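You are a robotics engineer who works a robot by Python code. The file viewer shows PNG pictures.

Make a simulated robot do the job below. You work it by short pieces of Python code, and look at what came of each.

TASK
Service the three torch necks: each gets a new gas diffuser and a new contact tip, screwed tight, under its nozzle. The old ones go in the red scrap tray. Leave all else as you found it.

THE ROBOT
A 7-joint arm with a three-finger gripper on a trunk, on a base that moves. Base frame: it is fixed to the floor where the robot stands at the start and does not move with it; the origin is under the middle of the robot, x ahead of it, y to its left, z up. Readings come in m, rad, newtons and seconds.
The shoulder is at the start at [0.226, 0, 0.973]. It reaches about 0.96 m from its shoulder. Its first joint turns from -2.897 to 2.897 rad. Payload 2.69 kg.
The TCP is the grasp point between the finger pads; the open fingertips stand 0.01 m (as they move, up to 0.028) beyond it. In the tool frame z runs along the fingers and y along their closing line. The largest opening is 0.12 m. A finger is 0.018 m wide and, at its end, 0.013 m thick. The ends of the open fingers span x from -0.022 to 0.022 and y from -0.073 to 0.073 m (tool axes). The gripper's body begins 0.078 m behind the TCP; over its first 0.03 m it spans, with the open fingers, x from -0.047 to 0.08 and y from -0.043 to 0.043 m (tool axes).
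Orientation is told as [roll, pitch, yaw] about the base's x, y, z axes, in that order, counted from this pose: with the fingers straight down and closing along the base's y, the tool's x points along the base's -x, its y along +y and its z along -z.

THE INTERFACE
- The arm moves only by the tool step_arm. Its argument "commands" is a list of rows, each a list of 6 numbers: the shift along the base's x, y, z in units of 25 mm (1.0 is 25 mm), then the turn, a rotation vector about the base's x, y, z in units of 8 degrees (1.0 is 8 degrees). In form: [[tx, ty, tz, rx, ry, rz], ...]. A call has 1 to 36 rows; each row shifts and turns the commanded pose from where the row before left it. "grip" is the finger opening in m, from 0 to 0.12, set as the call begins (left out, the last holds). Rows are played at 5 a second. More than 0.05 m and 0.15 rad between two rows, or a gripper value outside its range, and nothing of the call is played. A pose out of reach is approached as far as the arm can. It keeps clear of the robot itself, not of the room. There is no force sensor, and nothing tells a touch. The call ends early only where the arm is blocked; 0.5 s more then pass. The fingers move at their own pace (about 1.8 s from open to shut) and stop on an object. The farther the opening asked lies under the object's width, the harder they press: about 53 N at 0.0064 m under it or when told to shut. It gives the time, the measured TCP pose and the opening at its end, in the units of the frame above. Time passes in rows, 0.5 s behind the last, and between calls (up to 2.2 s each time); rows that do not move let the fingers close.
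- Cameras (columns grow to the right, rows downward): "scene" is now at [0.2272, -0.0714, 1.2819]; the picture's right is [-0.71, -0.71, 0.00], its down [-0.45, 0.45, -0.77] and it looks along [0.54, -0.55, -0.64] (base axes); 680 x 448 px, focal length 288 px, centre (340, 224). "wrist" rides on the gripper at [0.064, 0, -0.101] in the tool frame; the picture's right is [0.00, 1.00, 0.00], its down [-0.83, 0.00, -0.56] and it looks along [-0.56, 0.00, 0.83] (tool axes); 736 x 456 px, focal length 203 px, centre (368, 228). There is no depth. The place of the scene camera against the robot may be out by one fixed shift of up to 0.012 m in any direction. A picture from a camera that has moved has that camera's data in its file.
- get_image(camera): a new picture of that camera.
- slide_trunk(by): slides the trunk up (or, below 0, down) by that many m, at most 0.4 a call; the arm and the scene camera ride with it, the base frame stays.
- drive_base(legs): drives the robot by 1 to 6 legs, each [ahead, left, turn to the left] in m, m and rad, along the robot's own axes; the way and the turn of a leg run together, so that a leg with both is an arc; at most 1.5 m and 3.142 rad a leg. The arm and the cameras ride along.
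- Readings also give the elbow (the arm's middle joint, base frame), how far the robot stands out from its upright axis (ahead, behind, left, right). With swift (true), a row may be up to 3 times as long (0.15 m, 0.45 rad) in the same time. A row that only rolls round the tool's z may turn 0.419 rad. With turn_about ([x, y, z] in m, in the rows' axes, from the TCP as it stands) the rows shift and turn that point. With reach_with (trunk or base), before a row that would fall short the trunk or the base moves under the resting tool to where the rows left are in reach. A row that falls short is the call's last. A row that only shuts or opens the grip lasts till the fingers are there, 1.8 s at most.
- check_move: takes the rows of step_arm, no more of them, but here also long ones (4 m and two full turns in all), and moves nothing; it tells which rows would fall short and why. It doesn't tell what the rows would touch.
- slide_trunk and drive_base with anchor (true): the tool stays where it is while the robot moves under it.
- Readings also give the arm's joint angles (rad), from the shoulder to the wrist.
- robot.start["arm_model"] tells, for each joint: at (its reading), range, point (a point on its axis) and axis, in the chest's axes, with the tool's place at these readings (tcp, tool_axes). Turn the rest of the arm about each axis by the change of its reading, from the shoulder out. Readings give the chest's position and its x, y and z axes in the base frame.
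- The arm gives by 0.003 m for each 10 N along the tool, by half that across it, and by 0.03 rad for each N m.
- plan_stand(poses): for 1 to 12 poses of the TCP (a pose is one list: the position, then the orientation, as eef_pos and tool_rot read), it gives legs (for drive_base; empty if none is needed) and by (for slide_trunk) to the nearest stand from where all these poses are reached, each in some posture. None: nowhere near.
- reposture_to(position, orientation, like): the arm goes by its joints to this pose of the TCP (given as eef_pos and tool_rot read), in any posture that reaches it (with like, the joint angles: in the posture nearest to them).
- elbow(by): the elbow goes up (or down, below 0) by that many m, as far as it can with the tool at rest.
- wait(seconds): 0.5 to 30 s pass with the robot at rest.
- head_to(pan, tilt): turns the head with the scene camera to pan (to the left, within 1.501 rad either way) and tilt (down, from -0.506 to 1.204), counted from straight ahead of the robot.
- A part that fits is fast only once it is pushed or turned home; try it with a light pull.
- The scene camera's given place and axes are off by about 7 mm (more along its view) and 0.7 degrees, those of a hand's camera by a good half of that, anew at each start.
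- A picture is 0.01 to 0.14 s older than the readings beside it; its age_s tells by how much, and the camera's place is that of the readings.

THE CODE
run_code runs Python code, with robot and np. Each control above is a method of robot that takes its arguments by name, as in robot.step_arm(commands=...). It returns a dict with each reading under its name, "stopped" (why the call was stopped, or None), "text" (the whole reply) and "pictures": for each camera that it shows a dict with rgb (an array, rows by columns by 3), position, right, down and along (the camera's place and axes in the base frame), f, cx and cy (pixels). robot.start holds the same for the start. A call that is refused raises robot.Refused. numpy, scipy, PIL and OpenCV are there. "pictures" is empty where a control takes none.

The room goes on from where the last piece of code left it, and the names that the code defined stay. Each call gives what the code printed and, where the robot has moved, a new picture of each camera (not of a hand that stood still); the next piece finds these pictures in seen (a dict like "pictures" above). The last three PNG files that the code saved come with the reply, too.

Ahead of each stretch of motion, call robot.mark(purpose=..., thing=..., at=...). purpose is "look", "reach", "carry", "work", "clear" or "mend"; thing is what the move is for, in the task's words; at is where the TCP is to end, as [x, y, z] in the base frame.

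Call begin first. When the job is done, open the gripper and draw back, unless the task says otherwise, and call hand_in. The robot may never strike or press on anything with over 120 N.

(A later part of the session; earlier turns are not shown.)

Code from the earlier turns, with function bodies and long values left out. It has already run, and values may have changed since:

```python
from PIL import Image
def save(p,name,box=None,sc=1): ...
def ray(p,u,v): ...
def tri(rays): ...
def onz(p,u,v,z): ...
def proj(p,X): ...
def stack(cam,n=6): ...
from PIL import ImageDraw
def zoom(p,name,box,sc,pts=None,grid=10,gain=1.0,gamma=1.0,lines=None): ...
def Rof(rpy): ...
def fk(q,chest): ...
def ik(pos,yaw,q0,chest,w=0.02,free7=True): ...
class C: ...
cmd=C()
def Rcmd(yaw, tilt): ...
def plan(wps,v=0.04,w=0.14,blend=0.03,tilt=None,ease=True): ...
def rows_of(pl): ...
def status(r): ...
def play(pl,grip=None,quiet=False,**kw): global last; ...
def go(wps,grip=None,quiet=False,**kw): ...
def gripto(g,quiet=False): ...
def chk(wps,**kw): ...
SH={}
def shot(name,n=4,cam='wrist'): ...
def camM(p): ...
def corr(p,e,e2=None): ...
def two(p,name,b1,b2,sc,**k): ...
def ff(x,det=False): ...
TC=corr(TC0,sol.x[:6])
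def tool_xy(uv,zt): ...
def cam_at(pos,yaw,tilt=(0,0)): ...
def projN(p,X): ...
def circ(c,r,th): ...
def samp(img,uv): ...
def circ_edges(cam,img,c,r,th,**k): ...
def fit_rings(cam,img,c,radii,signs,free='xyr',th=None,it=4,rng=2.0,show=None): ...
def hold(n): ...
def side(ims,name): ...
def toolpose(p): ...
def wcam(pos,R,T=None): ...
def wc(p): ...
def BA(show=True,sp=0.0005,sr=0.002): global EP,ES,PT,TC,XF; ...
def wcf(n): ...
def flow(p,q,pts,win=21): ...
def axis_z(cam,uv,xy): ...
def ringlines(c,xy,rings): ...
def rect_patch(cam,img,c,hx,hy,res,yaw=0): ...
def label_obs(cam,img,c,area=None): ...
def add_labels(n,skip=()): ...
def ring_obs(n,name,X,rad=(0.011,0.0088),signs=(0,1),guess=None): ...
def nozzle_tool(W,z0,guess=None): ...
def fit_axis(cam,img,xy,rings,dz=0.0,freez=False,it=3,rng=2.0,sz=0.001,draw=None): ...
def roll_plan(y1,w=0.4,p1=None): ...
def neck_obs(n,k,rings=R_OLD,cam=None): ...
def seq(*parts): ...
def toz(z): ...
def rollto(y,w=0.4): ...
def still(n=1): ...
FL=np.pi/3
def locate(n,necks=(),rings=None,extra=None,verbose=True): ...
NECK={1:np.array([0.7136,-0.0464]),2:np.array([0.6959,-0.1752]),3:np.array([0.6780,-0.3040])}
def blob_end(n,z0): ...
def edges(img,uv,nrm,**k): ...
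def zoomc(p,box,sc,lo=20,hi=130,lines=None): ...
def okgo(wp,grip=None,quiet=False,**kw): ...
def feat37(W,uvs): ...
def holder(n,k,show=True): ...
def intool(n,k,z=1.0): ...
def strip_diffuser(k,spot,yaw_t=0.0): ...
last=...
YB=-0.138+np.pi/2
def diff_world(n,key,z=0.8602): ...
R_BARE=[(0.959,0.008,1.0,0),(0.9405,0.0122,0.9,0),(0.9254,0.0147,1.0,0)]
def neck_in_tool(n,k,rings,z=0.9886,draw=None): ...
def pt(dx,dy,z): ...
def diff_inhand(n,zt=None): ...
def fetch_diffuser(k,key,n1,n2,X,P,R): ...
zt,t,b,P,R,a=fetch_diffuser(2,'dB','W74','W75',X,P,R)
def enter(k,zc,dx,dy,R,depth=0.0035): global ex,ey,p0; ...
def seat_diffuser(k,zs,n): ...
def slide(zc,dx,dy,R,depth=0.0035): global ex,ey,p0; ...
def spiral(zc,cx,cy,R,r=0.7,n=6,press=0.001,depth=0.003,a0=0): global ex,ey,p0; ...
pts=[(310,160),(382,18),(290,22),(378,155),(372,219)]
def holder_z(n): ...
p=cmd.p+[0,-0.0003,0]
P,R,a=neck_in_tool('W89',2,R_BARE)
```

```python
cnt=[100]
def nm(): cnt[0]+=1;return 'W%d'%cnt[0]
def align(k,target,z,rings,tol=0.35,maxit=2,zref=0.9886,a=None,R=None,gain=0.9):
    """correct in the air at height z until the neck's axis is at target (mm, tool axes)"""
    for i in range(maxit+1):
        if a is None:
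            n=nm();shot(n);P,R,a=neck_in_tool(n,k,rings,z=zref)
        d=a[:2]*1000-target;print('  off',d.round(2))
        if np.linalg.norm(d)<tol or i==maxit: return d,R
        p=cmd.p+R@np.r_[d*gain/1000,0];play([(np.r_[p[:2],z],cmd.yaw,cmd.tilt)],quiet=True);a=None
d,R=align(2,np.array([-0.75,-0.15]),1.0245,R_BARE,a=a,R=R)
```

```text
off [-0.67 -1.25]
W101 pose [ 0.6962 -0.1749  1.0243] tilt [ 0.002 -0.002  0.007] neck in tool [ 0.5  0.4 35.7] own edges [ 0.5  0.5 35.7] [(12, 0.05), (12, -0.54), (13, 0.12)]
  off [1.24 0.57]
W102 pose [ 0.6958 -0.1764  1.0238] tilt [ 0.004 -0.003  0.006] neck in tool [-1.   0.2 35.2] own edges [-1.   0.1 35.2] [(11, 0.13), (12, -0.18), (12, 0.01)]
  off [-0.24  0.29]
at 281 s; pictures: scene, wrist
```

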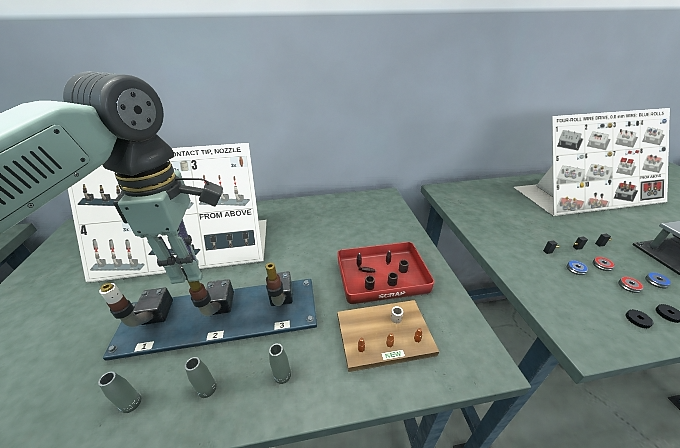

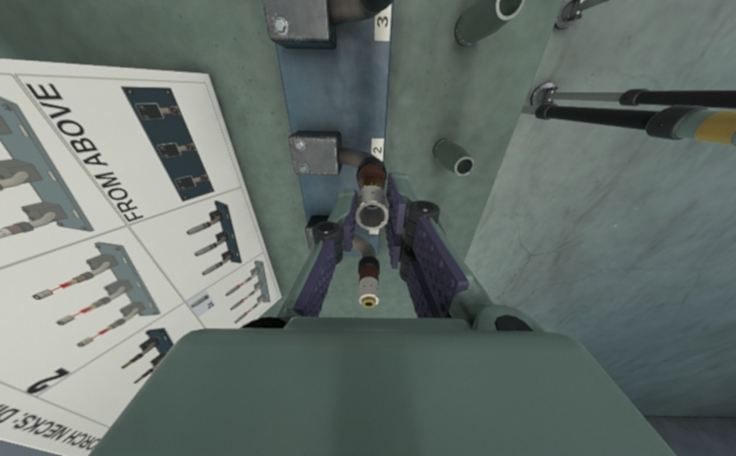

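```python
play(seq(toz(1.021),toz(1.018)))
n=nm();shot(n);P,R,a=neck_in_tool(n,2,R_BARE[1:])
if P[2]<1.0208:
    p=cmd.p.copy()
    go([(p[0],p[1],0.997,YB,0.008),(p[0],p[1],0.986,YB,0.004)])
    n=nm();shot(n);print(holder_z(n))
    play(seq(toz(0.992),toz(0.9945),toz(0.9962)))
    n=nm();shot(n);print(holder_z(n))
```

```text
t 281.5 pos [ 0.6971 -0.1765  1.0173] err mm [ 0.6 -1.7 -0.7] yaw 1.433 roterr [ 0.003 -0.002  0.004] grip 0.0213 
   q [-1.22, 1.92, 1.222, 1.829, 1.14, 1.796, 0.979] elb [0.4143, 0.0288, 1.159] chz 1.0249 
W103 pose [ 0.6961 -0.1766  1.0181] tilt [ 0.003 -0.003  0.007] neck in tool [-1.3  0.4 29.5] own edges [-1.1  0.1 29.5] [(12, -0.58), (13, 0.17)]
t 283.1 pos [ 0.6954 -0.1765  0.993 ] err mm [-1.1 -1.7  7. ] yaw 1.433 roterr [ 0.005 -0.01   0.006] grip 0.0213 
   q [-1.229, 1.883, 1.258, 1.874, 1.18, 1.756, 0.965] elb [0.4143, 0.0349, 1.1492] chz 1.0249 
[372.46 220.25]
t 284.1 pos [ 0.6967 -0.1754  0.9956] err mm [ 0.2 -0.6 -0.6] yaw 1.433 roterr [0.003 0.001 0.002] grip 0.0213 
   q [-1.225, 1.888, 1.255, 1.864, 1.171, 1.766, 0.97] elb [0.4138, 0.0355, 1.1481] chz 1.0243 
[372.62 217.73]
at 284 s; pictures: scene, wrist
```

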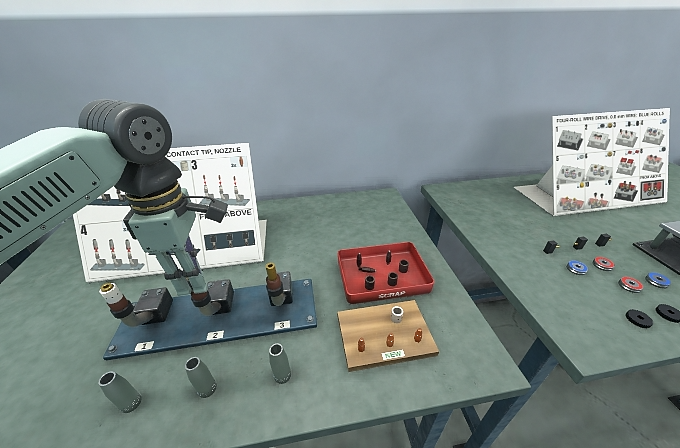

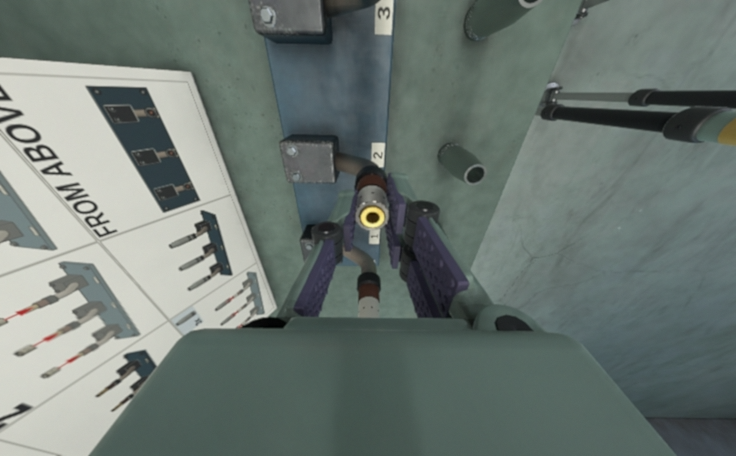

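```python
play(seq(toz(0.9915)),quiet=True)
robot.mark(purpose="clear",thing="new gas diffuser for neck 2",at=[*NECK[2],1.05])
gripto(0.034)
robot.mark(purpose="reach",thing="new gas diffuser",at=[0.6079,-0.527,0.8686])
p=cmd.p.copy()
okgo([(p[0],p[1],1.05,YB,0.03),(0.655,-0.34,1.05,YB),(0.609,-0.526,0.97,YB),(0.6088,-0.5256,0.90,YB,0.03),(0.6088,-0.5256,0.869,YB,0.012)],blend=0.03)
n=nm();shot(n);X,P,R=diff_world(n,'dC');Wboard=n
```

```text
t 285.3 pos [ 0.6963 -0.1757  0.9901] err mm [-0.2 -0.9 -1.4] yaw 1.433 roterr [ 0.003 -0.005  0.004] grip 0.0339 
   q [-1.229, 1.883, 1.258, 1.876, 1.178, 1.758, 0.965] elb [0.4147, 0.039, 1.1486] chz 1.0244 
t 289.3 pos [ 0.6082 -0.5262  0.8688] err mm [-0.6 -0.6 -0.2] yaw 1.433 roterr [ 0.003 -0.005  0.004] grip 0.0339 
   q [-0.417, 1.861, 1.525, 2.051, 1.297, 1.48, 0.072] elb [0.5973, -0.1659, 1.1323] chz 1.0241 
W106 dC (array([ 0.6078, -0.5268,  0.8602]), array([0.0113, 0.0082]), 0.21443508172728853, [69, 72]) in tool [0.6 0.7 9.1]
at 289 s; pictures: scene, wrist
```

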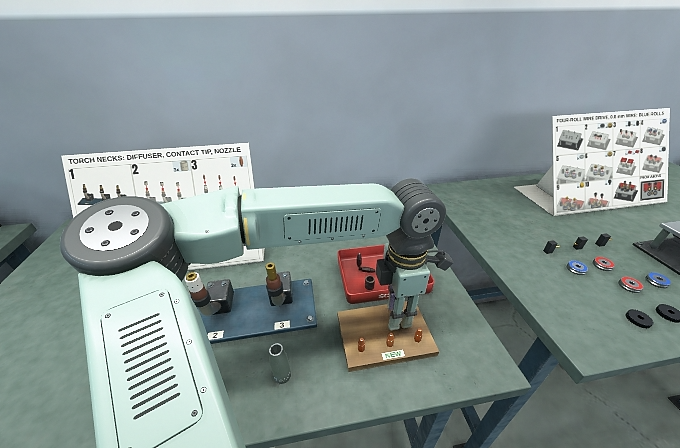

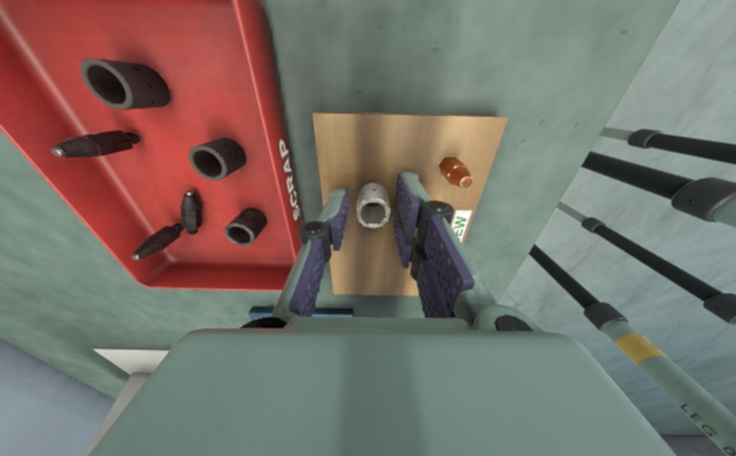

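```python
def fetch_diffuser(k,X,P,R):
    p=cmd.p+np.r_[(X-P)[:2]*0.5,0]
    play([(p,cmd.yaw,cmd.tilt)]*3,grip=0.018);assert 0.020<last['grip_width']<0.023
    n1=nm();shot(n1);zt=toolpose(SH[n1])[0][2]-0.8602;print('zt',zt)
    robot.mark(purpose="carry",thing="new gas diffuser for neck %d"%k,at=[*NECK[k],0.9926])
    x,y=NECK[k]+[0.0007,0.0008];zc=0.9886+zt+0.0250
    okgo([(p[0],p[1],0.90,YB,0.02),(p[0],p[1],1.05,YB),(x-0.008,y-0.03,1.05,YB),(x,y,1.045,YB,0.02),(x,y,zc+0.003,YB,0.01)],blend=0.035)
    n2=nm();shot(n2);t,b=diff_inhand(n2,zt);P,R,a=neck_in_tool(n2,k,R_BARE,draw='a.png')
    return zt,zc,t,b,P,R,a
zt,zc,t,b,P,R,a=fetch_diffuser(3,X,P,R)
target=np.array([t[0]*1000+0.6,t[1]*1000-0.15]);print(target)
robot.mark(purpose="work",thing="new gas diffuser for neck 3",at=[*NECK[3],0.9934])
d,R=align(3,target,zc+0.002,R_BARE,a=a,R=R,tol=0.45,gain=0.7)
play(seq(toz(zc-0.002),toz(zc-0.0045)))
n=nm();shot(n);P,R,a=neck_in_tool(n,3,R_BARE[1:]);print(zc)
zoom(SH[n],'b.png',(354,158,392,215),14,gamma=0.7)
```

```text
t 290.4 pos [ 0.6082 -0.5262  0.8686] err mm [-0.2 -0.3 -0.4] yaw 1.433 roterr [ 0.003 -0.005  0.004] grip 0.0213 
   q [-0.417, 1.861, 1.525, 2.051, 1.297, 1.48, 0.072] elb [0.5973, -0.1659, 1.1323] chz 1.0241 
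zt 0.008995802935675035
t 293.9 pos [ 0.6802 -0.3043  1.0248] err mm [ 1.5 -1.1 -0.8] yaw 1.433 roterr [ 0.003 -0.005  0.004] grip 0.0213 
   q [-0.958, 1.899, 1.162, 1.904, 1.119, 1.824, 0.628] elb [0.4879, -0.0166, 1.154] chz 1.0262 
W108 in hand top [0.22 0.15 9.  ] (array([0.0111, 0.0084]), 0.1966375029984443, [65, 72]) bottom [0.88 0.31 0.  ] [(14, 0.01)]
W108 pose [ 0.6794 -0.3045  1.0248] tilt [ 0.004 -0.005  0.005] neck in tool [-0.1  1.6 36.2] own edges [-0.1  1.5 36.2] [(12, 0.12), (12, -0.32), (13, 0.13)]
[ 0.8159 -0.0026]
  off [-0.94  1.55]
W109 pose [ 0.6787 -0.3041  1.0238] tilt [ 0.003 -0.006  0.006] neck in tool [ 0.1  0.9 35.2] own edges [-0.   0.7 35.2] [(7, 0.43), (11, -0.26), (12, 0.17)]
  off [-0.77  0.77]
W110 pose [ 0.6776 -0.3039  1.0235] tilt [ 0.004 -0.005  0.006] neck in tool [ 0.2 -0.3 34.9] own edges [ 0.3 -0.2 34.9] [(11, 0.15), (12, -0.29), (12, 0.04)]
  off [-0.56 -0.25]
t 295.5 pos [ 0.6772 -0.3031  1.0172] err mm [-0.  -1.3 -0.9] yaw 1.433 roterr [ 0.003 -0.01   0.004] grip 0.0213 
   q [-0.969, 1.887, 1.168, 1.927, 1.129, 1.812, 0.623] elb [0.4864, -0.0113, 1.1511] chz 1.0262 
W111 pose [ 0.6778 -0.3032  1.0173] tilt [ 0.002 -0.008  0.006] neck in tool [ 0.8 -0.1 28.7] own edges [ 0.9 -0.1 28.7] [(12, -0.18), (13, 0.11)]
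1.022595802935675
at 296 s; pictures: scene, wrist, a.png, b.png
```

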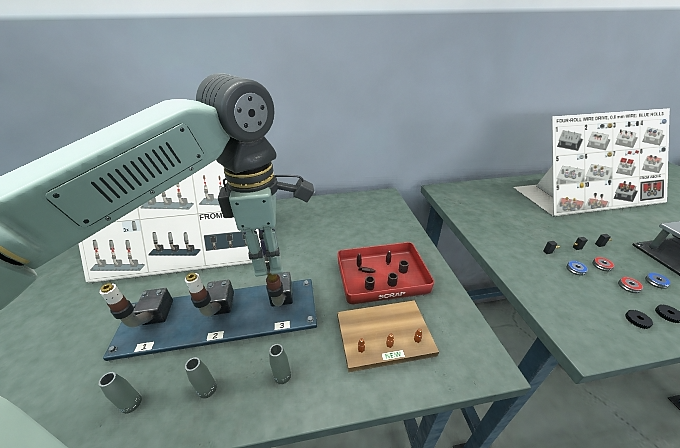

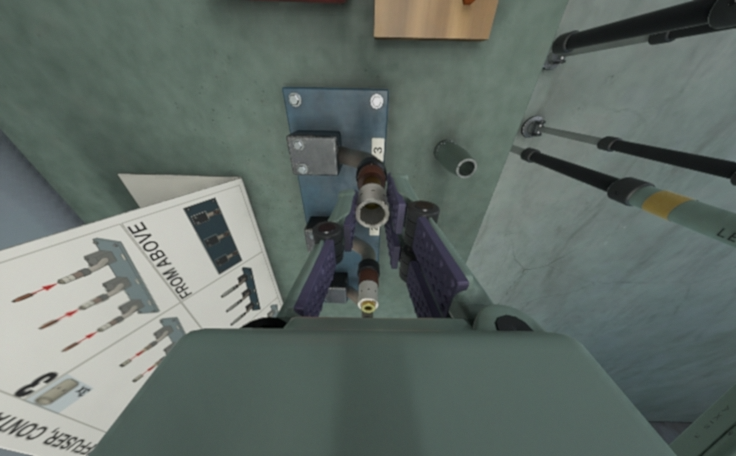

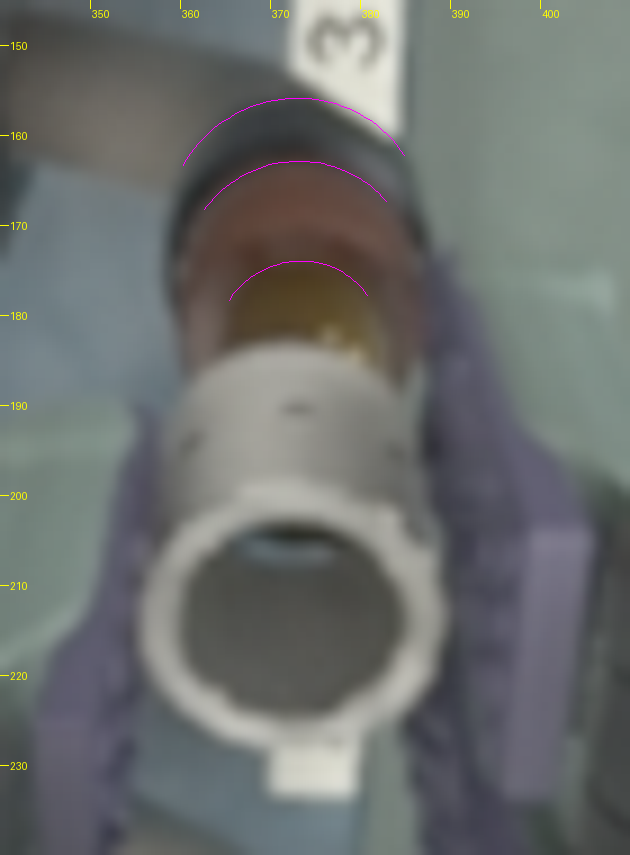

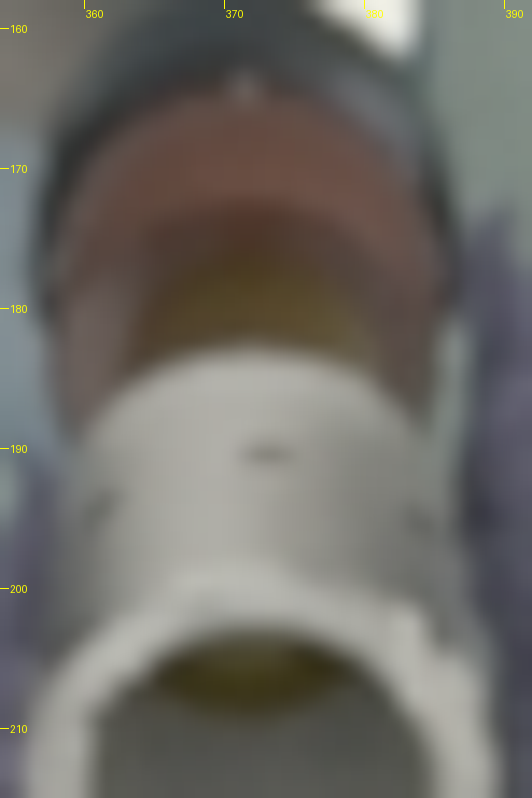

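```python
p=cmd.p.copy();zs=0.959+zt+0.025
go([(p[0],p[1],zs+0.004,YB,0.008),(p[0],p[1],zs-0.003,YB,0.004)])
n=nm();shot(n);print(holder_z(n),zs)
ims=[]
def hexlines(c,xy,phi,r=0.0062,z0=0.8352,z1=0.8542):
    a=phi+np.arange(7)*FL
    L=[projN(c,np.c_[xy[0]+r*np.cos(a),xy[1]+r*np.sin(a),np.full(7,z0)]),projN(c,circ(np.r_[xy,0.8662],0.003,np.linspace(0,6.3,30)))]
    return L
for n,k in(('W65','tB'),('W66','tB'),('W73','tC'),(Wboard,'tC'),('W8','tA'),('W9','tA'),('W8','tB'),('W10','tB')):
    c=wcf(n) if n in EP else wc(SH[n]);u,v=proj(c,np.r_[PT[k][:2],0.848]).astype(int)
    h=22 if n not in('W8','W9','W10') else 44
    im=zoom(SH[n],None,(u-h,v-h,u+h,v+h),330/(2*h),gamma=0.8,lines=hexlines(c,PT[k][:2],0)[1:]);ImageDraw.Draw(im).text((5,315),n+' '+k,fill=(255,255,255));ims.append(im)
im=Image.new('RGB',(1320,660))
for i,a in enumerate(ims): im.paste(a,(330*(i%4),330*(i//4)))
im.save('a.png')
```

```text
t 296.8 pos [ 0.6773 -0.3038  0.9935] err mm [ 0.1 -2.   3.5] yaw 1.433 roterr [ 0.002 -0.011  0.006] grip 0.0213 
   q [-0.976, 1.857, 1.204, 1.969, 1.168, 1.777, 0.611] elb [0.4879, -0.0065, 1.14] chz 1.0265 
[371.62 217.13] 0.992995802935675
at 297 s; pictures: scene, wrist, a.png
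```

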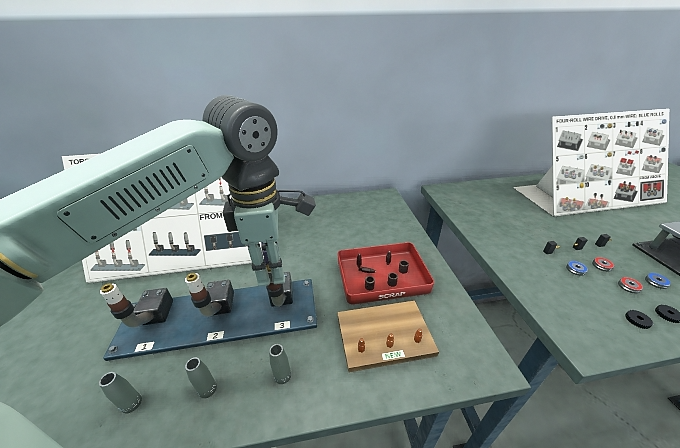

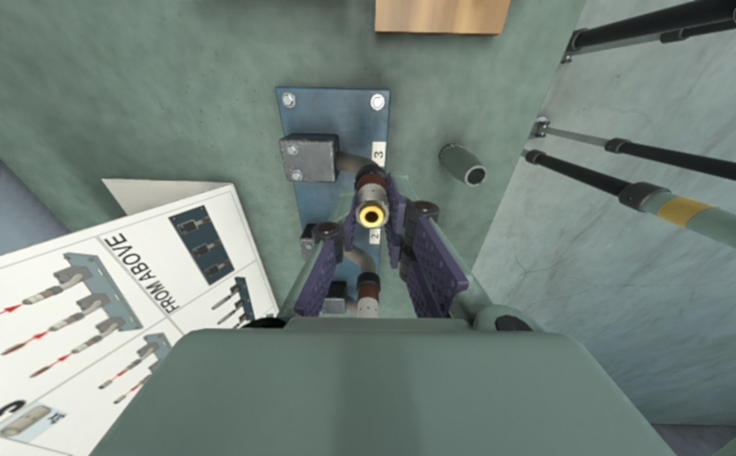

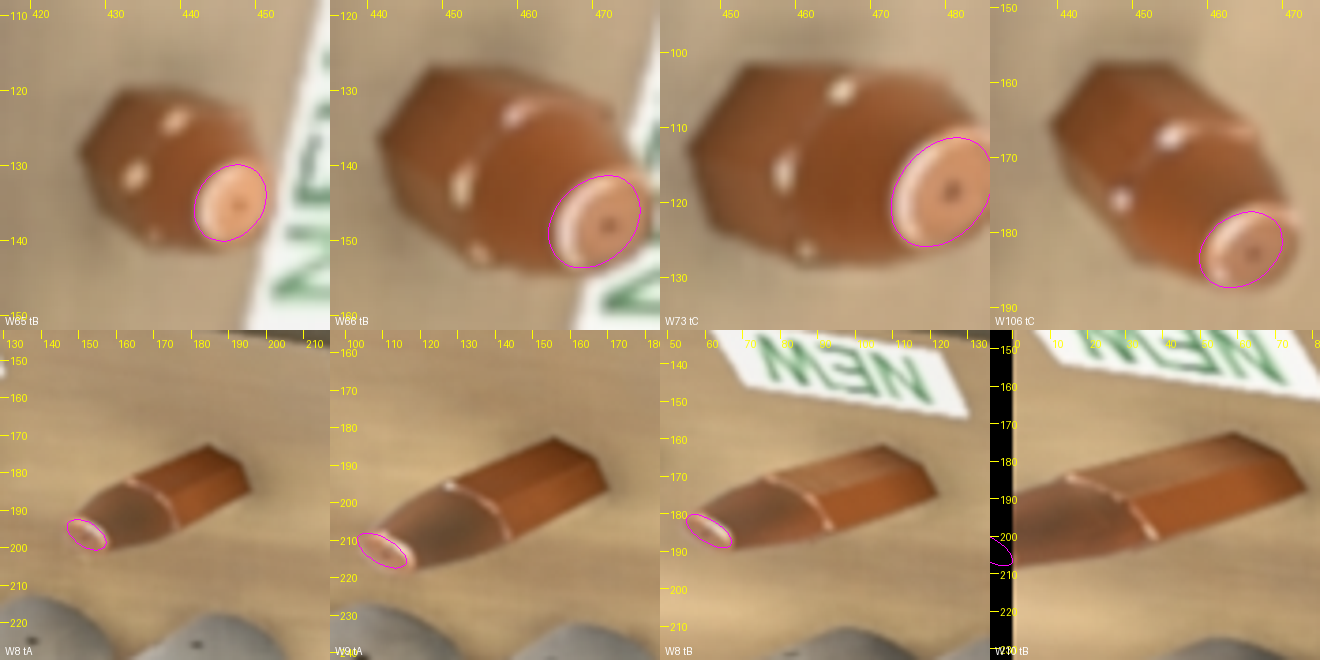

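```python
for n,k,uvs in(('W66','tB',[(448,127),(441,137),(444.5,148)]),('W73','tC',[(453.5,101.5),(445.5,113),(449,123)]),(Wboard,'tC',[(445,157),(438.5,166)]),('W9','tA',[(155.5,182.5),(166,188.5),(170,196.5)]),('W8','tA',[(184.5,172.3),(193,177),(196,185)]),('W8','tB',[(107.5,161.5),(118,166.5),(122,175)])):
    c=wcf(n) if n in EP else wc(SH[n]);X=np.array([onz(c,*uv,0.8352)[:2] for uv in uvs]);d=np.diff(X,axis=0)
    print(n,k,'side',(np.linalg.norm(d,axis=1)*1000).round(1),'side dir mod 60',(np.degrees(np.arctan2(d[:,1],d[:,0]))%60).round(1),'radial',(np.degrees(np.arctan2(*(X-PT[k][:2]).T[::-1]))%60).round(1))
chest=np.array(last['chest position']);q=np.array(last['joint angles'])
for y in(3.0,4.05):
    for p in((0.569,-0.4355,0.866),(0.554,-0.5445,0.866),(0.678,-0.304,1.03),(0.7136,-0.046,1.03)):
        qq,e,el=ik(np.array(p),y,q,chest);print(y,p,qq.round(2))
```

```text
W66 tB side [6.6 7.6] side dir mod 60 [54.1 51.6] radial [49.4 54.8  4.3]
W73 tC side [6.7 6.2] side dir mod 60 [52.9 54.6] radial [50. 53. 53.]
W106 tC side [6.9] side dir mod 60 [55.4] radial [48.1 55. ]
W9 tA side [6.4 6. ] side dir mod 60 [48.6 56. ] radial [43.4 44.6 55.1]
W8 tA side [6.1 6.7] side dir mod 60 [53.  54.2] radial [49.3 53.2 53.2]
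W8 tB side [6.6 6.8] side dir mod 60 [55.9 48.7] radial [49.8 51.  51.5]
3.0 (0.569, -0.4355, 0.866) [-0.68  1.72  1.4   2.32  1.35  1.59 -1.51]
3.0 (0.554, -0.5445, 0.866) [-0.33  1.73  1.45  2.15  1.37  1.59 -1.69]
3.0 (0.678, -0.304, 1.03) [-0.95  1.91  1.16  1.9   1.11  1.83 -0.94]
3.0 (0.7136, -0.046, 1.03) [-1.31  1.88  1.24  1.59  1.24  1.88 -0.24]
4.05 (0.569, -0.4355, 0.866) [-0.68  1.72  1.4   2.32  1.35  1.59 -2.56]
4.05 (0.554, -0.5445, 0.866) [-0.33  1.73  1.45  2.15  1.37  1.59 -2.74]
4.05 (0.678, -0.304, 1.03) [-0.95  1.91  1.16  1.9   1.11  1.83 -1.99]
4.05 (0.7136, -0.046, 1.03) [-1.31  1.88  1.24  1.59  1.24  1.88 -1.29]
at 297 s; pictures: none, as the robot has not moved
```

```python
robot.mark(purpose="clear",thing="new gas diffuser for neck 3",at=[*NECK[3],1.04])
play(seq(toz(0.993),still()),grip=0.032,quiet=True)
robot.mark(purpose="reach",thing="new contact tip",at=[0.569,-0.4355,0.8655])
YT=-0.138+4*FL
p=cmd.p.copy()
okgo([(p[0],p[1],1.045,YB+0.15,0.03),(0.60,-0.40,1.04,2.7),(0.5697,-0.4345,0.96,3.8),(0.5697,-0.4345,0.91,YT,0.025),(0.5697,-0.4345,0.8665,YT,0.012)],blend=0.025,w=0.148)
n=nm();shot(n)
def tip_in_tool(n,zt,guess=None,draw=None):
    """top face of a new tip; zt its depth in the tool frame"""
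    c0=[0,0,zt] if guess is None else np.r_[guess[:2],zt]
    o=fit_rings(TC,SH[n]['rgb'],c0,[0.0031],[0],rng=3.0);print(n,'tip top in tool',(o[0]*1000).round(2),o[1:])
    if draw: zoom(SH[n],draw,(348,170,400,240),12,gamma=0.7,lines=[projN(TC,circ(o[0],o[1][0],np.linspace(0,6.3,30)))])
    return o[0]
P,R=toolpose(SH[n]);print(P,R.T@(PT['tA']-P));t=tip_in_tool(n,P[2]-0.8668,guess=R.T@(PT['tA']-P),draw='a.png')
```

```text
t 302.6 pos [ 0.5678 -0.4375  0.8671] err mm [-1.9 -3.   0.6] yaw 4.051 roterr [0.002 0.004 0.   ] grip 0.0323 
   q [-0.705, 1.878, 1.461, 2.314, 1.265, 1.445, -2.524] elb [0.5498, -0.0771, 1.1408] chz 1.0246 
[ 0.5678 -0.4374  0.8671] [ 0.0024 -0.0001  0.001 ]
W113 tip top in tool [ 1.68 -0.86  0.29] (array([0.0033]), 0.21743043333126588, [71])
at 303 s; pictures: scene, wrist, a.png
```

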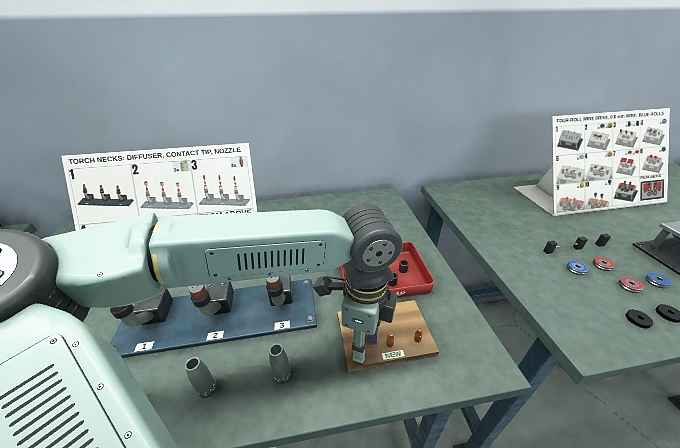

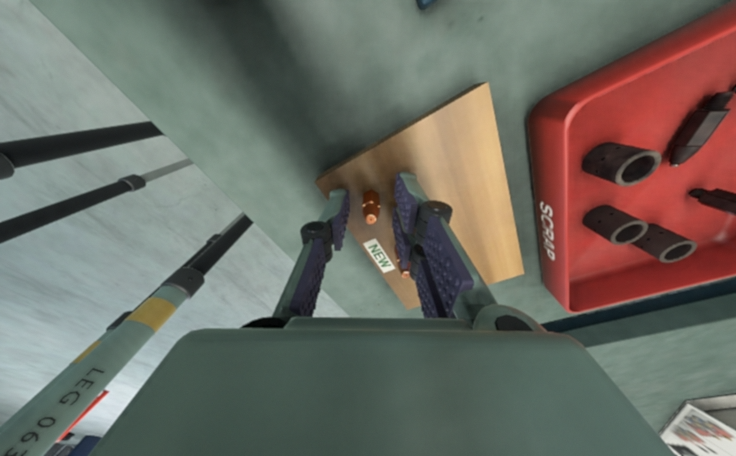

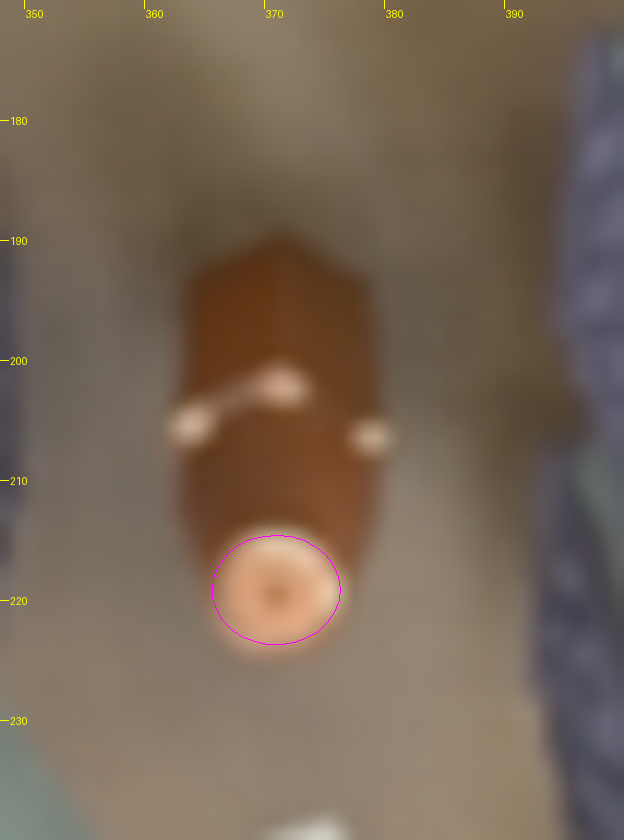

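```python
print(onz(TC,371.2,189.6,0.032)-[0.00635,0,0],onz(TC,371.1,219.5,0.0003))
p=cmd.p+R@np.array([0.0015,-0.0011,0])+[0,0,-0.0012]
play([(p,cmd.yaw,cmd.tilt)]*3,grip=0.007)
n1=nm();shot(n1);P,R=toolpose(SH[n1]);ztip=P[2]-0.8668;t=tip_in_tool(n1,ztip)
assert 0.0095<last['grip_width']<0.0125
robot.mark(purpose="carry",thing="new contact tip for neck 1",at=[*NECK[1],1.024])
go([(p[0],p[1],0.885,YT,0.008)])
n2=nm();shot(n2);t=tip_in_tool(n2,ztip)
side([zoom(SH[n],None,(348,170,400,240),12,gamma=0.7) for n in(n1,n2)],'a.png')
```

```text
[ 0.0015 -0.0006  0.032 ] [ 0.0015 -0.0008  0.0003]
t 303.5 pos [ 0.5694 -0.4351  0.8653] err mm [-0.3 -2.5 -0. ] yaw 4.051 roterr [0.002 0.004 0.002] grip 0.0109 
   q [-0.709, 1.876, 1.466, 2.316, 1.271, 1.443, -2.522] elb [0.5507, -0.074, 1.1368] chz 1.0247 
W114 tip top in tool [ 0.04  0.97 -1.64] (array([0.0032]), 0.20772276669555706, [72])
t 304.6 pos [ 0.569  -0.4336  0.8871] err mm [-0.7 -1.   2.1] yaw 4.051 roterr [0.002 0.004 0.002] grip 0.0109 
   q [-0.726, 1.899, 1.408, 2.302, 1.216, 1.471, -2.505] elb [0.5422, -0.075, 1.1461] chz 1.0246 
W115 tip top in tool [ 0.24  1.1  -1.64] (array([0.0031]), 0.2158296087111703, [61])
at 305 s; pictures: scene, wrist, a.png
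```

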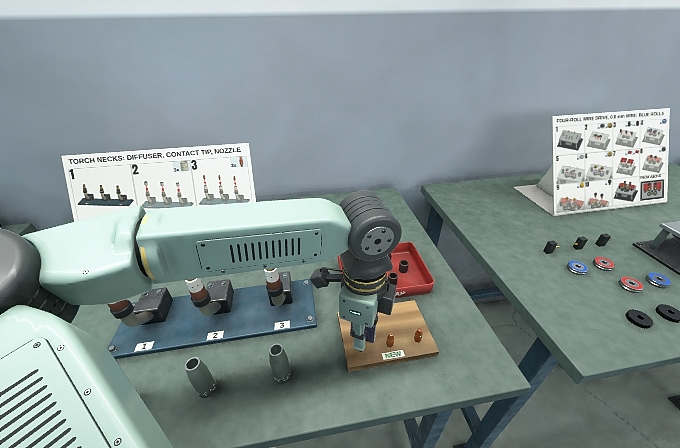

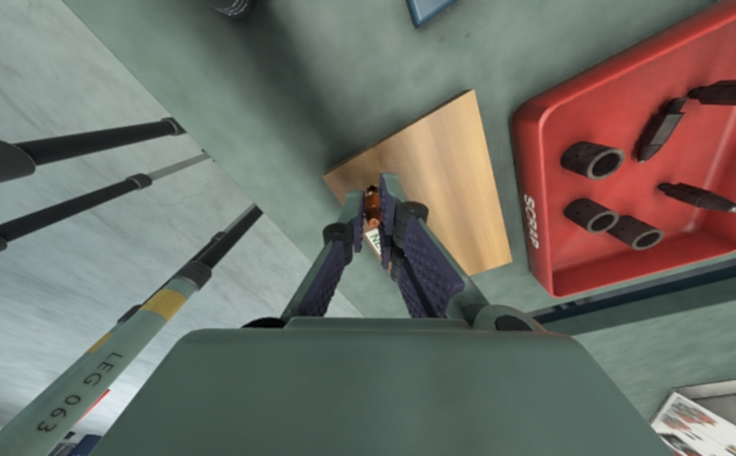

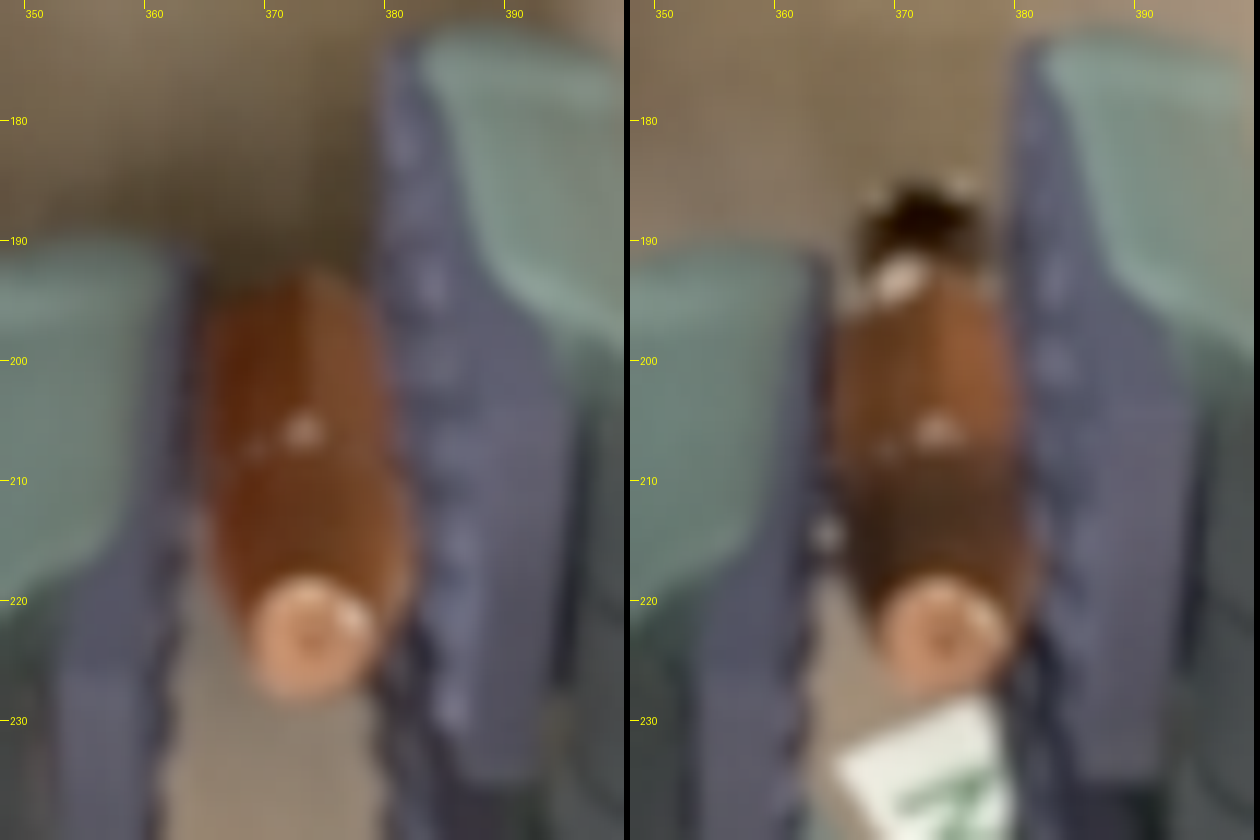

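```python
R_NEW=[(0.959,0.011,0.7,0),(0.9405,0.0122,0.9,0),(0.9254,0.0147,1.0,0)]
p=cmd.p.copy();x,y=NECK[1]+[0.0005,0.001]
okgo([(p[0],p[1],1.06,4.2,0.035),(x-0.02,y-0.05,1.06,5.4,0.035),(x,y,1.055,5.66,0.02),(x,y,1.031,5.68,0.01)],blend=0.035)
n=nm();shot(n);t=tip_in_tool(n,ztip);P,R,a=neck_in_tool(n,1,R_NEW,draw='a.png')
```

```text
t 309.5 pos [ 0.7123 -0.049   1.0298] err mm [-1.8 -3.6 -1.2] yaw 5.680 roterr [ 0.002  0.001 -0.004] grip 0.0109 
   q [-1.34, 1.953, 1.309, 1.592, 1.173, 1.806, -2.889] elb [0.3769, 0.039, 1.1696] chz 1.026 
W116 tip top in tool [-0.16  0.96 -1.64] (array([0.0032]), 0.18318804750621995, [63])
W116 pose [ 0.7127 -0.0478  1.0302] tilt [ 0.002  0.    -0.002] neck in tool [ 0.   1.6 41.6] own edges [ 0.2  1.4 41.6] [(9, -0.08), (12, -0.27), (14, 0.14)]
at 309 s; pictures: scene, wrist, a.png
```

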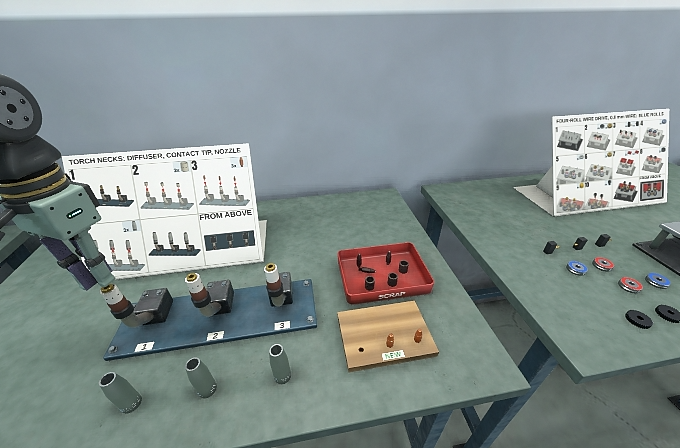

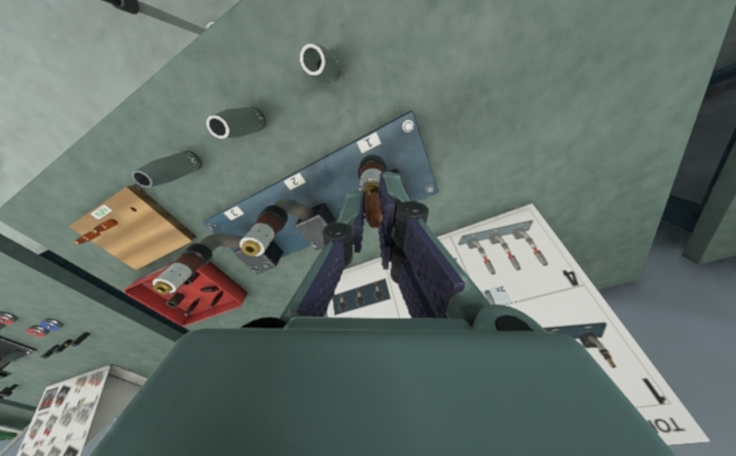

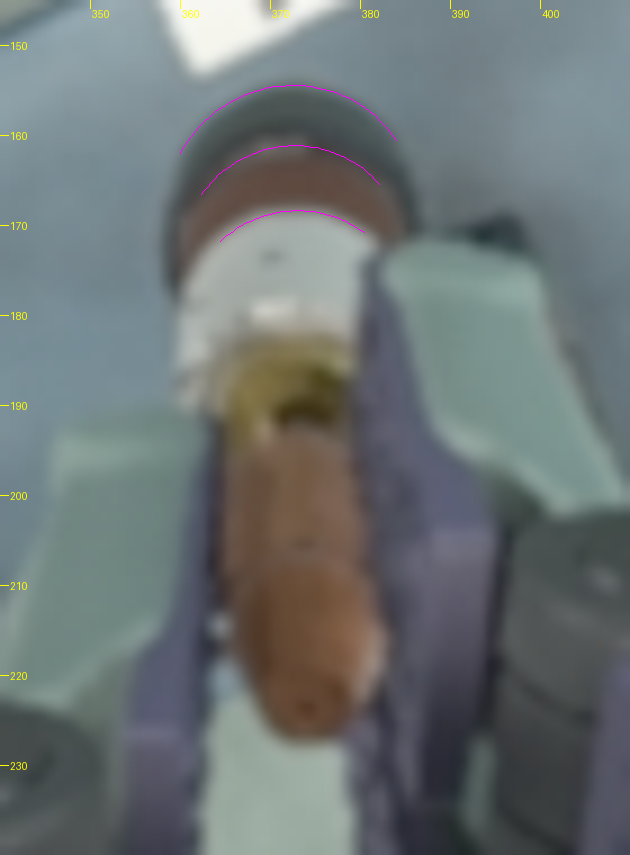

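```python
robot.mark(purpose="work",thing="new contact tip for neck 1",at=[*NECK[1],1.019])
p=cmd.p+R@np.array([0,0.0004,0])
play([(np.r_[p[:2],z],cmd.yaw,cmd.tilt) for z in(1.028,1.025,1.0225)])
n=nm();shot(n);t=tip_in_tool(n,ztip);P,R,a=neck_in_tool(n,1,R_NEW,draw='a.png')
```

```text
t 310.3 pos [ 0.7131 -0.0467  1.024 ] err mm [-1.2 -1.6  1.5] yaw 5.680 roterr [ 0.003  0.003 -0.004] grip 0.0109 
   q [-1.342, 1.946, 1.318, 1.6, 1.178, 1.798, -2.892] elb [0.3758, 0.046, 1.1657] chz 1.026 
W117 tip top in tool [ 0.11  0.94 -1.64] (array([0.0033]), 0.16446253859773632, [49])
W117 pose [ 0.713  -0.0472  1.0242] tilt [ 0.003  0.002 -0.001] neck in tool [-0.1  0.9 35.6] own edges [ 0.   0.7 35.6] [(9, -0.18), (11, -0.09), (14, 0.13)]
at 310 s; pictures: scene, wrist, a.png
```

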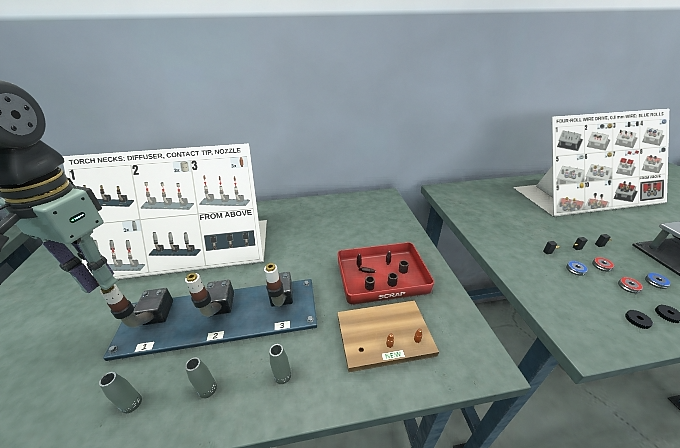

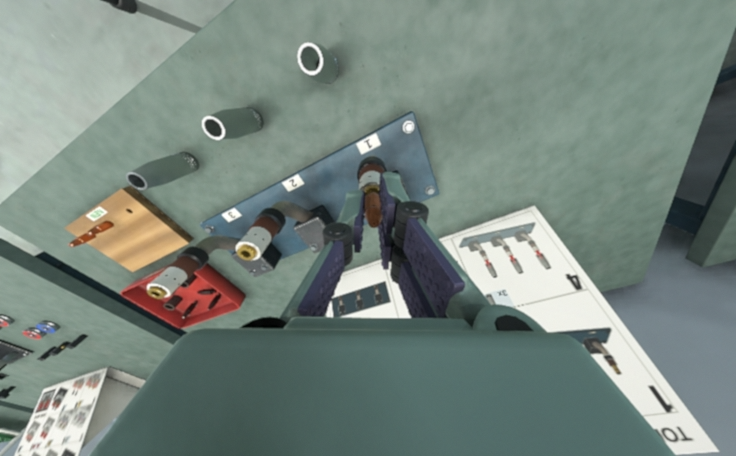

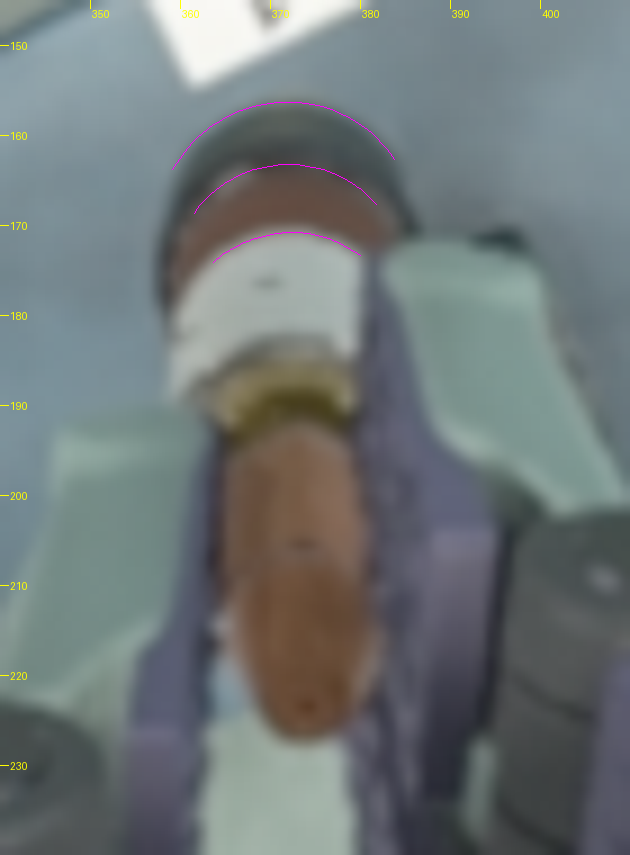

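```python
Y0=cmd.yaw
play(seq(toz(1.0215),rollto(4.9,w=0.2),rollto(-0.15)))
n=nm();shot(n);t=tip_in_tool(n,ztip);P,R,a=neck_in_tool(n,1,R_NEW)
play(seq(toz(1.027),still()))
n2=nm();shot(n2);t=tip_in_tool(n2,ztip);P,R,a=neck_in_tool(n2,1,R_NEW)
side([zoom(SH[k],None,(348,160,400,240),10,gamma=0.7) for k in(n,n2)],'a.png')
```

```text
t 314.7 pos [ 0.7142 -0.0475  1.0224] err mm [-0.1 -2.4  0.9] yaw -0.150 roterr [-0.005  0.001 -0.005] grip 0.0109 
   q [-1.309, 1.841, 1.223, 1.597, 1.271, 1.895, 2.906] elb [0.3872, 0.0518, 1.1333] chz 1.025 
W118 tip top in tool [-0.09  1.1  -1.64] (array([0.0034]), 0.1774357323880188, [66])
W118 pose [ 0.7136 -0.0472  1.0229] tilt [-0.004  0.001 -0.004] neck in tool [ 0.1  1.  34.3] own edges [ 0.3  0.8 34.3] [(9, -0.09), (12, -0.55), (14, 0.5)]
t 315.2 pos [ 0.7143 -0.0474  1.0225] err mm [-0.  -2.3 -4.5] yaw -0.150 roterr [-0.004  0.004 -0.006] grip 0.0109 
   q [-1.309, 1.843, 1.223, 1.595, 1.267, 1.899, 2.906] elb [0.3872, 0.0518, 1.1333] chz 1.024 
W119 tip top in tool [ 0.01  1.   -1.64] (array([0.0034]), 0.0913882185668853, [53])
W119 pose [ 0.7137 -0.0474  1.023 ] tilt [-0.005  0.005 -0.005] neck in tool [ 0.1  1.1 34.4] own edges [ 0.3  1.1 34.4] [(8, -0.04), (12, -0.65), (14, 0.34)]
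at 315 s; pictures: scene, wrist, a.png
```

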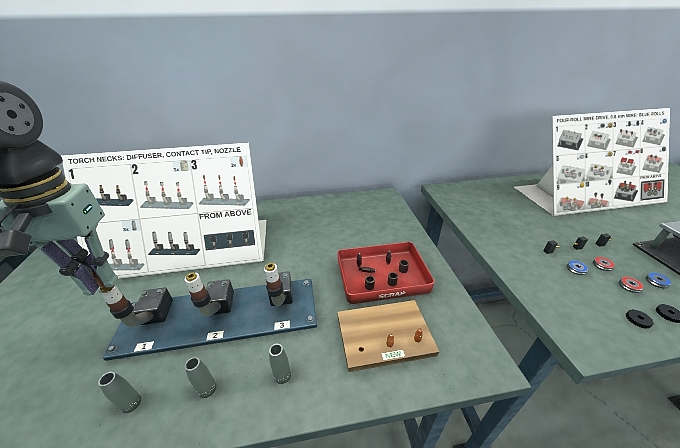

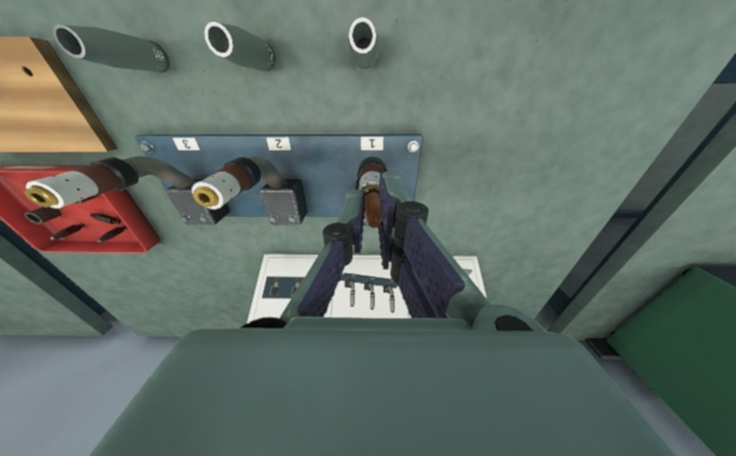

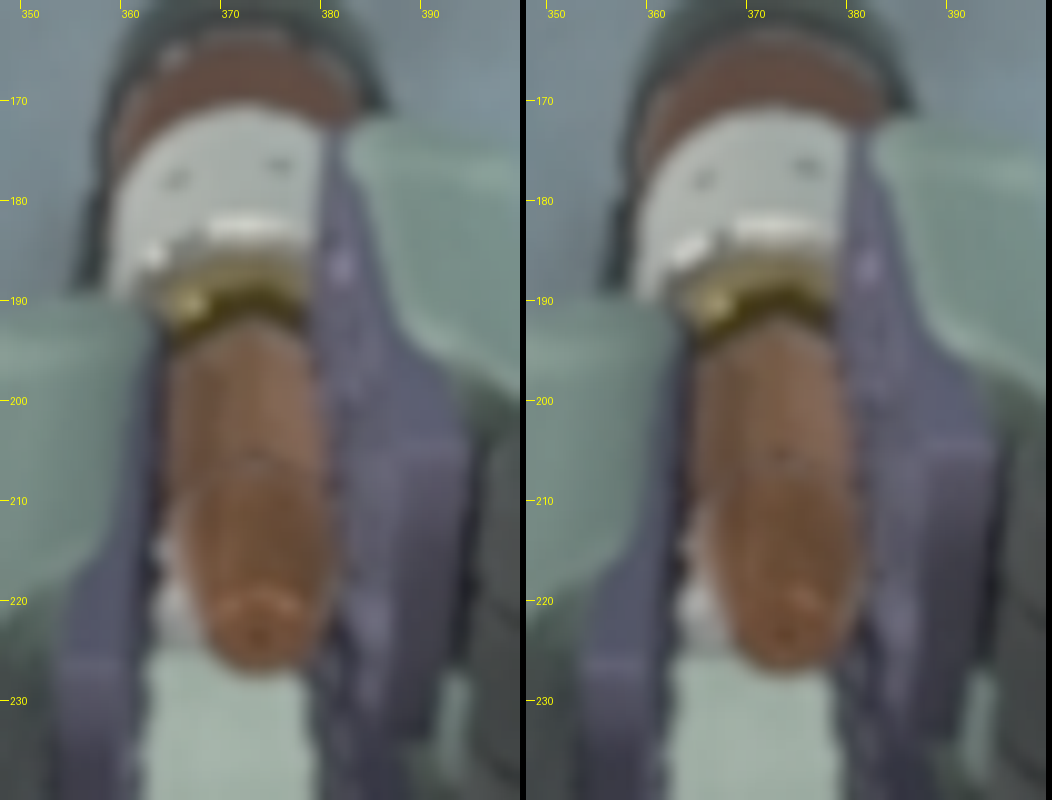

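```python
def tip_z(n,k,verbose=True):
    """height of the tip's top face, from its rim and the neck's known axis"""
    P,R=locate(n,(1,2,3),rings=R_NEW,verbose=False);c=wcf(n)
    o=fit_rings(TC,SH[n]['rgb'],[0,0.0008,P[2]-ztop],[0.0032],[0],rng=2.5)
    x,res=tri([ray(c,*proj(TC,o[0])),(np.r_[NECK[k],0],np.array([0,0,1.]))])
    if verbose: print('   ',n,'TCP z %.4f tip top %.4f'%(P[2],x[2]),'uv',proj(TC,o[0]).round(1),'grip',SH[n]['grip'])
    return x[2]
ztop=1.0245;tip_z(n2,1)
turned=Y0+0.15;YL=-0.15;zg=1.0228
for i in range(3):
    play(seq(toz(zg+0.0005),still(),rollto(YL+5*FL)),grip=0.024,quiet=True)
    play(seq(still(),toz(zg-0.001),rollto(YL)),grip=0.007)
    turned+=5*FL;zg-=0.00104;ztop-=0.00104
    n=nm();shot(n);tip_z(n,1)
print(turned/2/np.pi)
side([zoom(SH[k],None,(348,160,400,240),8,gamma=0.7) for k in('W%d'%(cnt[0]-j) for j in(2,1,0))],'a.png')
```

```text
W119 TCP z 1.0230 tip top 1.0249 uv [374.  223.2] grip 0.0109
t 323.1 pos [ 0.7118 -0.0476  1.0207] err mm [-2.5 -2.5 -1.1] yaw -0.150 roterr [-0.005 -0.001 -0.001] grip 0.0109 
   q [-1.319, 1.855, 1.241, 1.604, 1.255, 1.876, 2.906] elb [0.3844, 0.051, 1.1376] chz 1.0259 
    W120 TCP z 1.0213 tip top 1.0234 uv [373.8 224.3] grip 0.0109
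t 331.5 pos [ 0.7122 -0.0472  1.0198] err mm [-2.1 -2.1 -1. ] yaw -0.150 roterr [-0.003  0.    -0.009] grip 0.0109 
   q [-1.314, 1.841, 1.225, 1.602, 1.269, 1.892, 2.908] elb [0.388, 0.0498, 1.1312] chz 1.0242 
    W121 TCP z 1.0203 tip top 1.0224 uv [374.1 223.5] grip 0.0109
t 339.9 pos [ 0.7143 -0.0478  1.0218] err mm [-0.  -2.7  2.1] yaw -0.150 roterr [-0.002 -0.007 -0.006] grip 0.0105 
   q [-1.321, 1.855, 1.243, 1.609, 1.258, 1.869, 2.908] elb [0.3844, 0.0516, 1.1389] chz 1.0255 
    W122 TCP z 1.0207 tip top 1.0228 uv [373.6 223. ] grip 0.0105
3.42787331822575
at 340 s; pictures: scene, wrist, a.png
```

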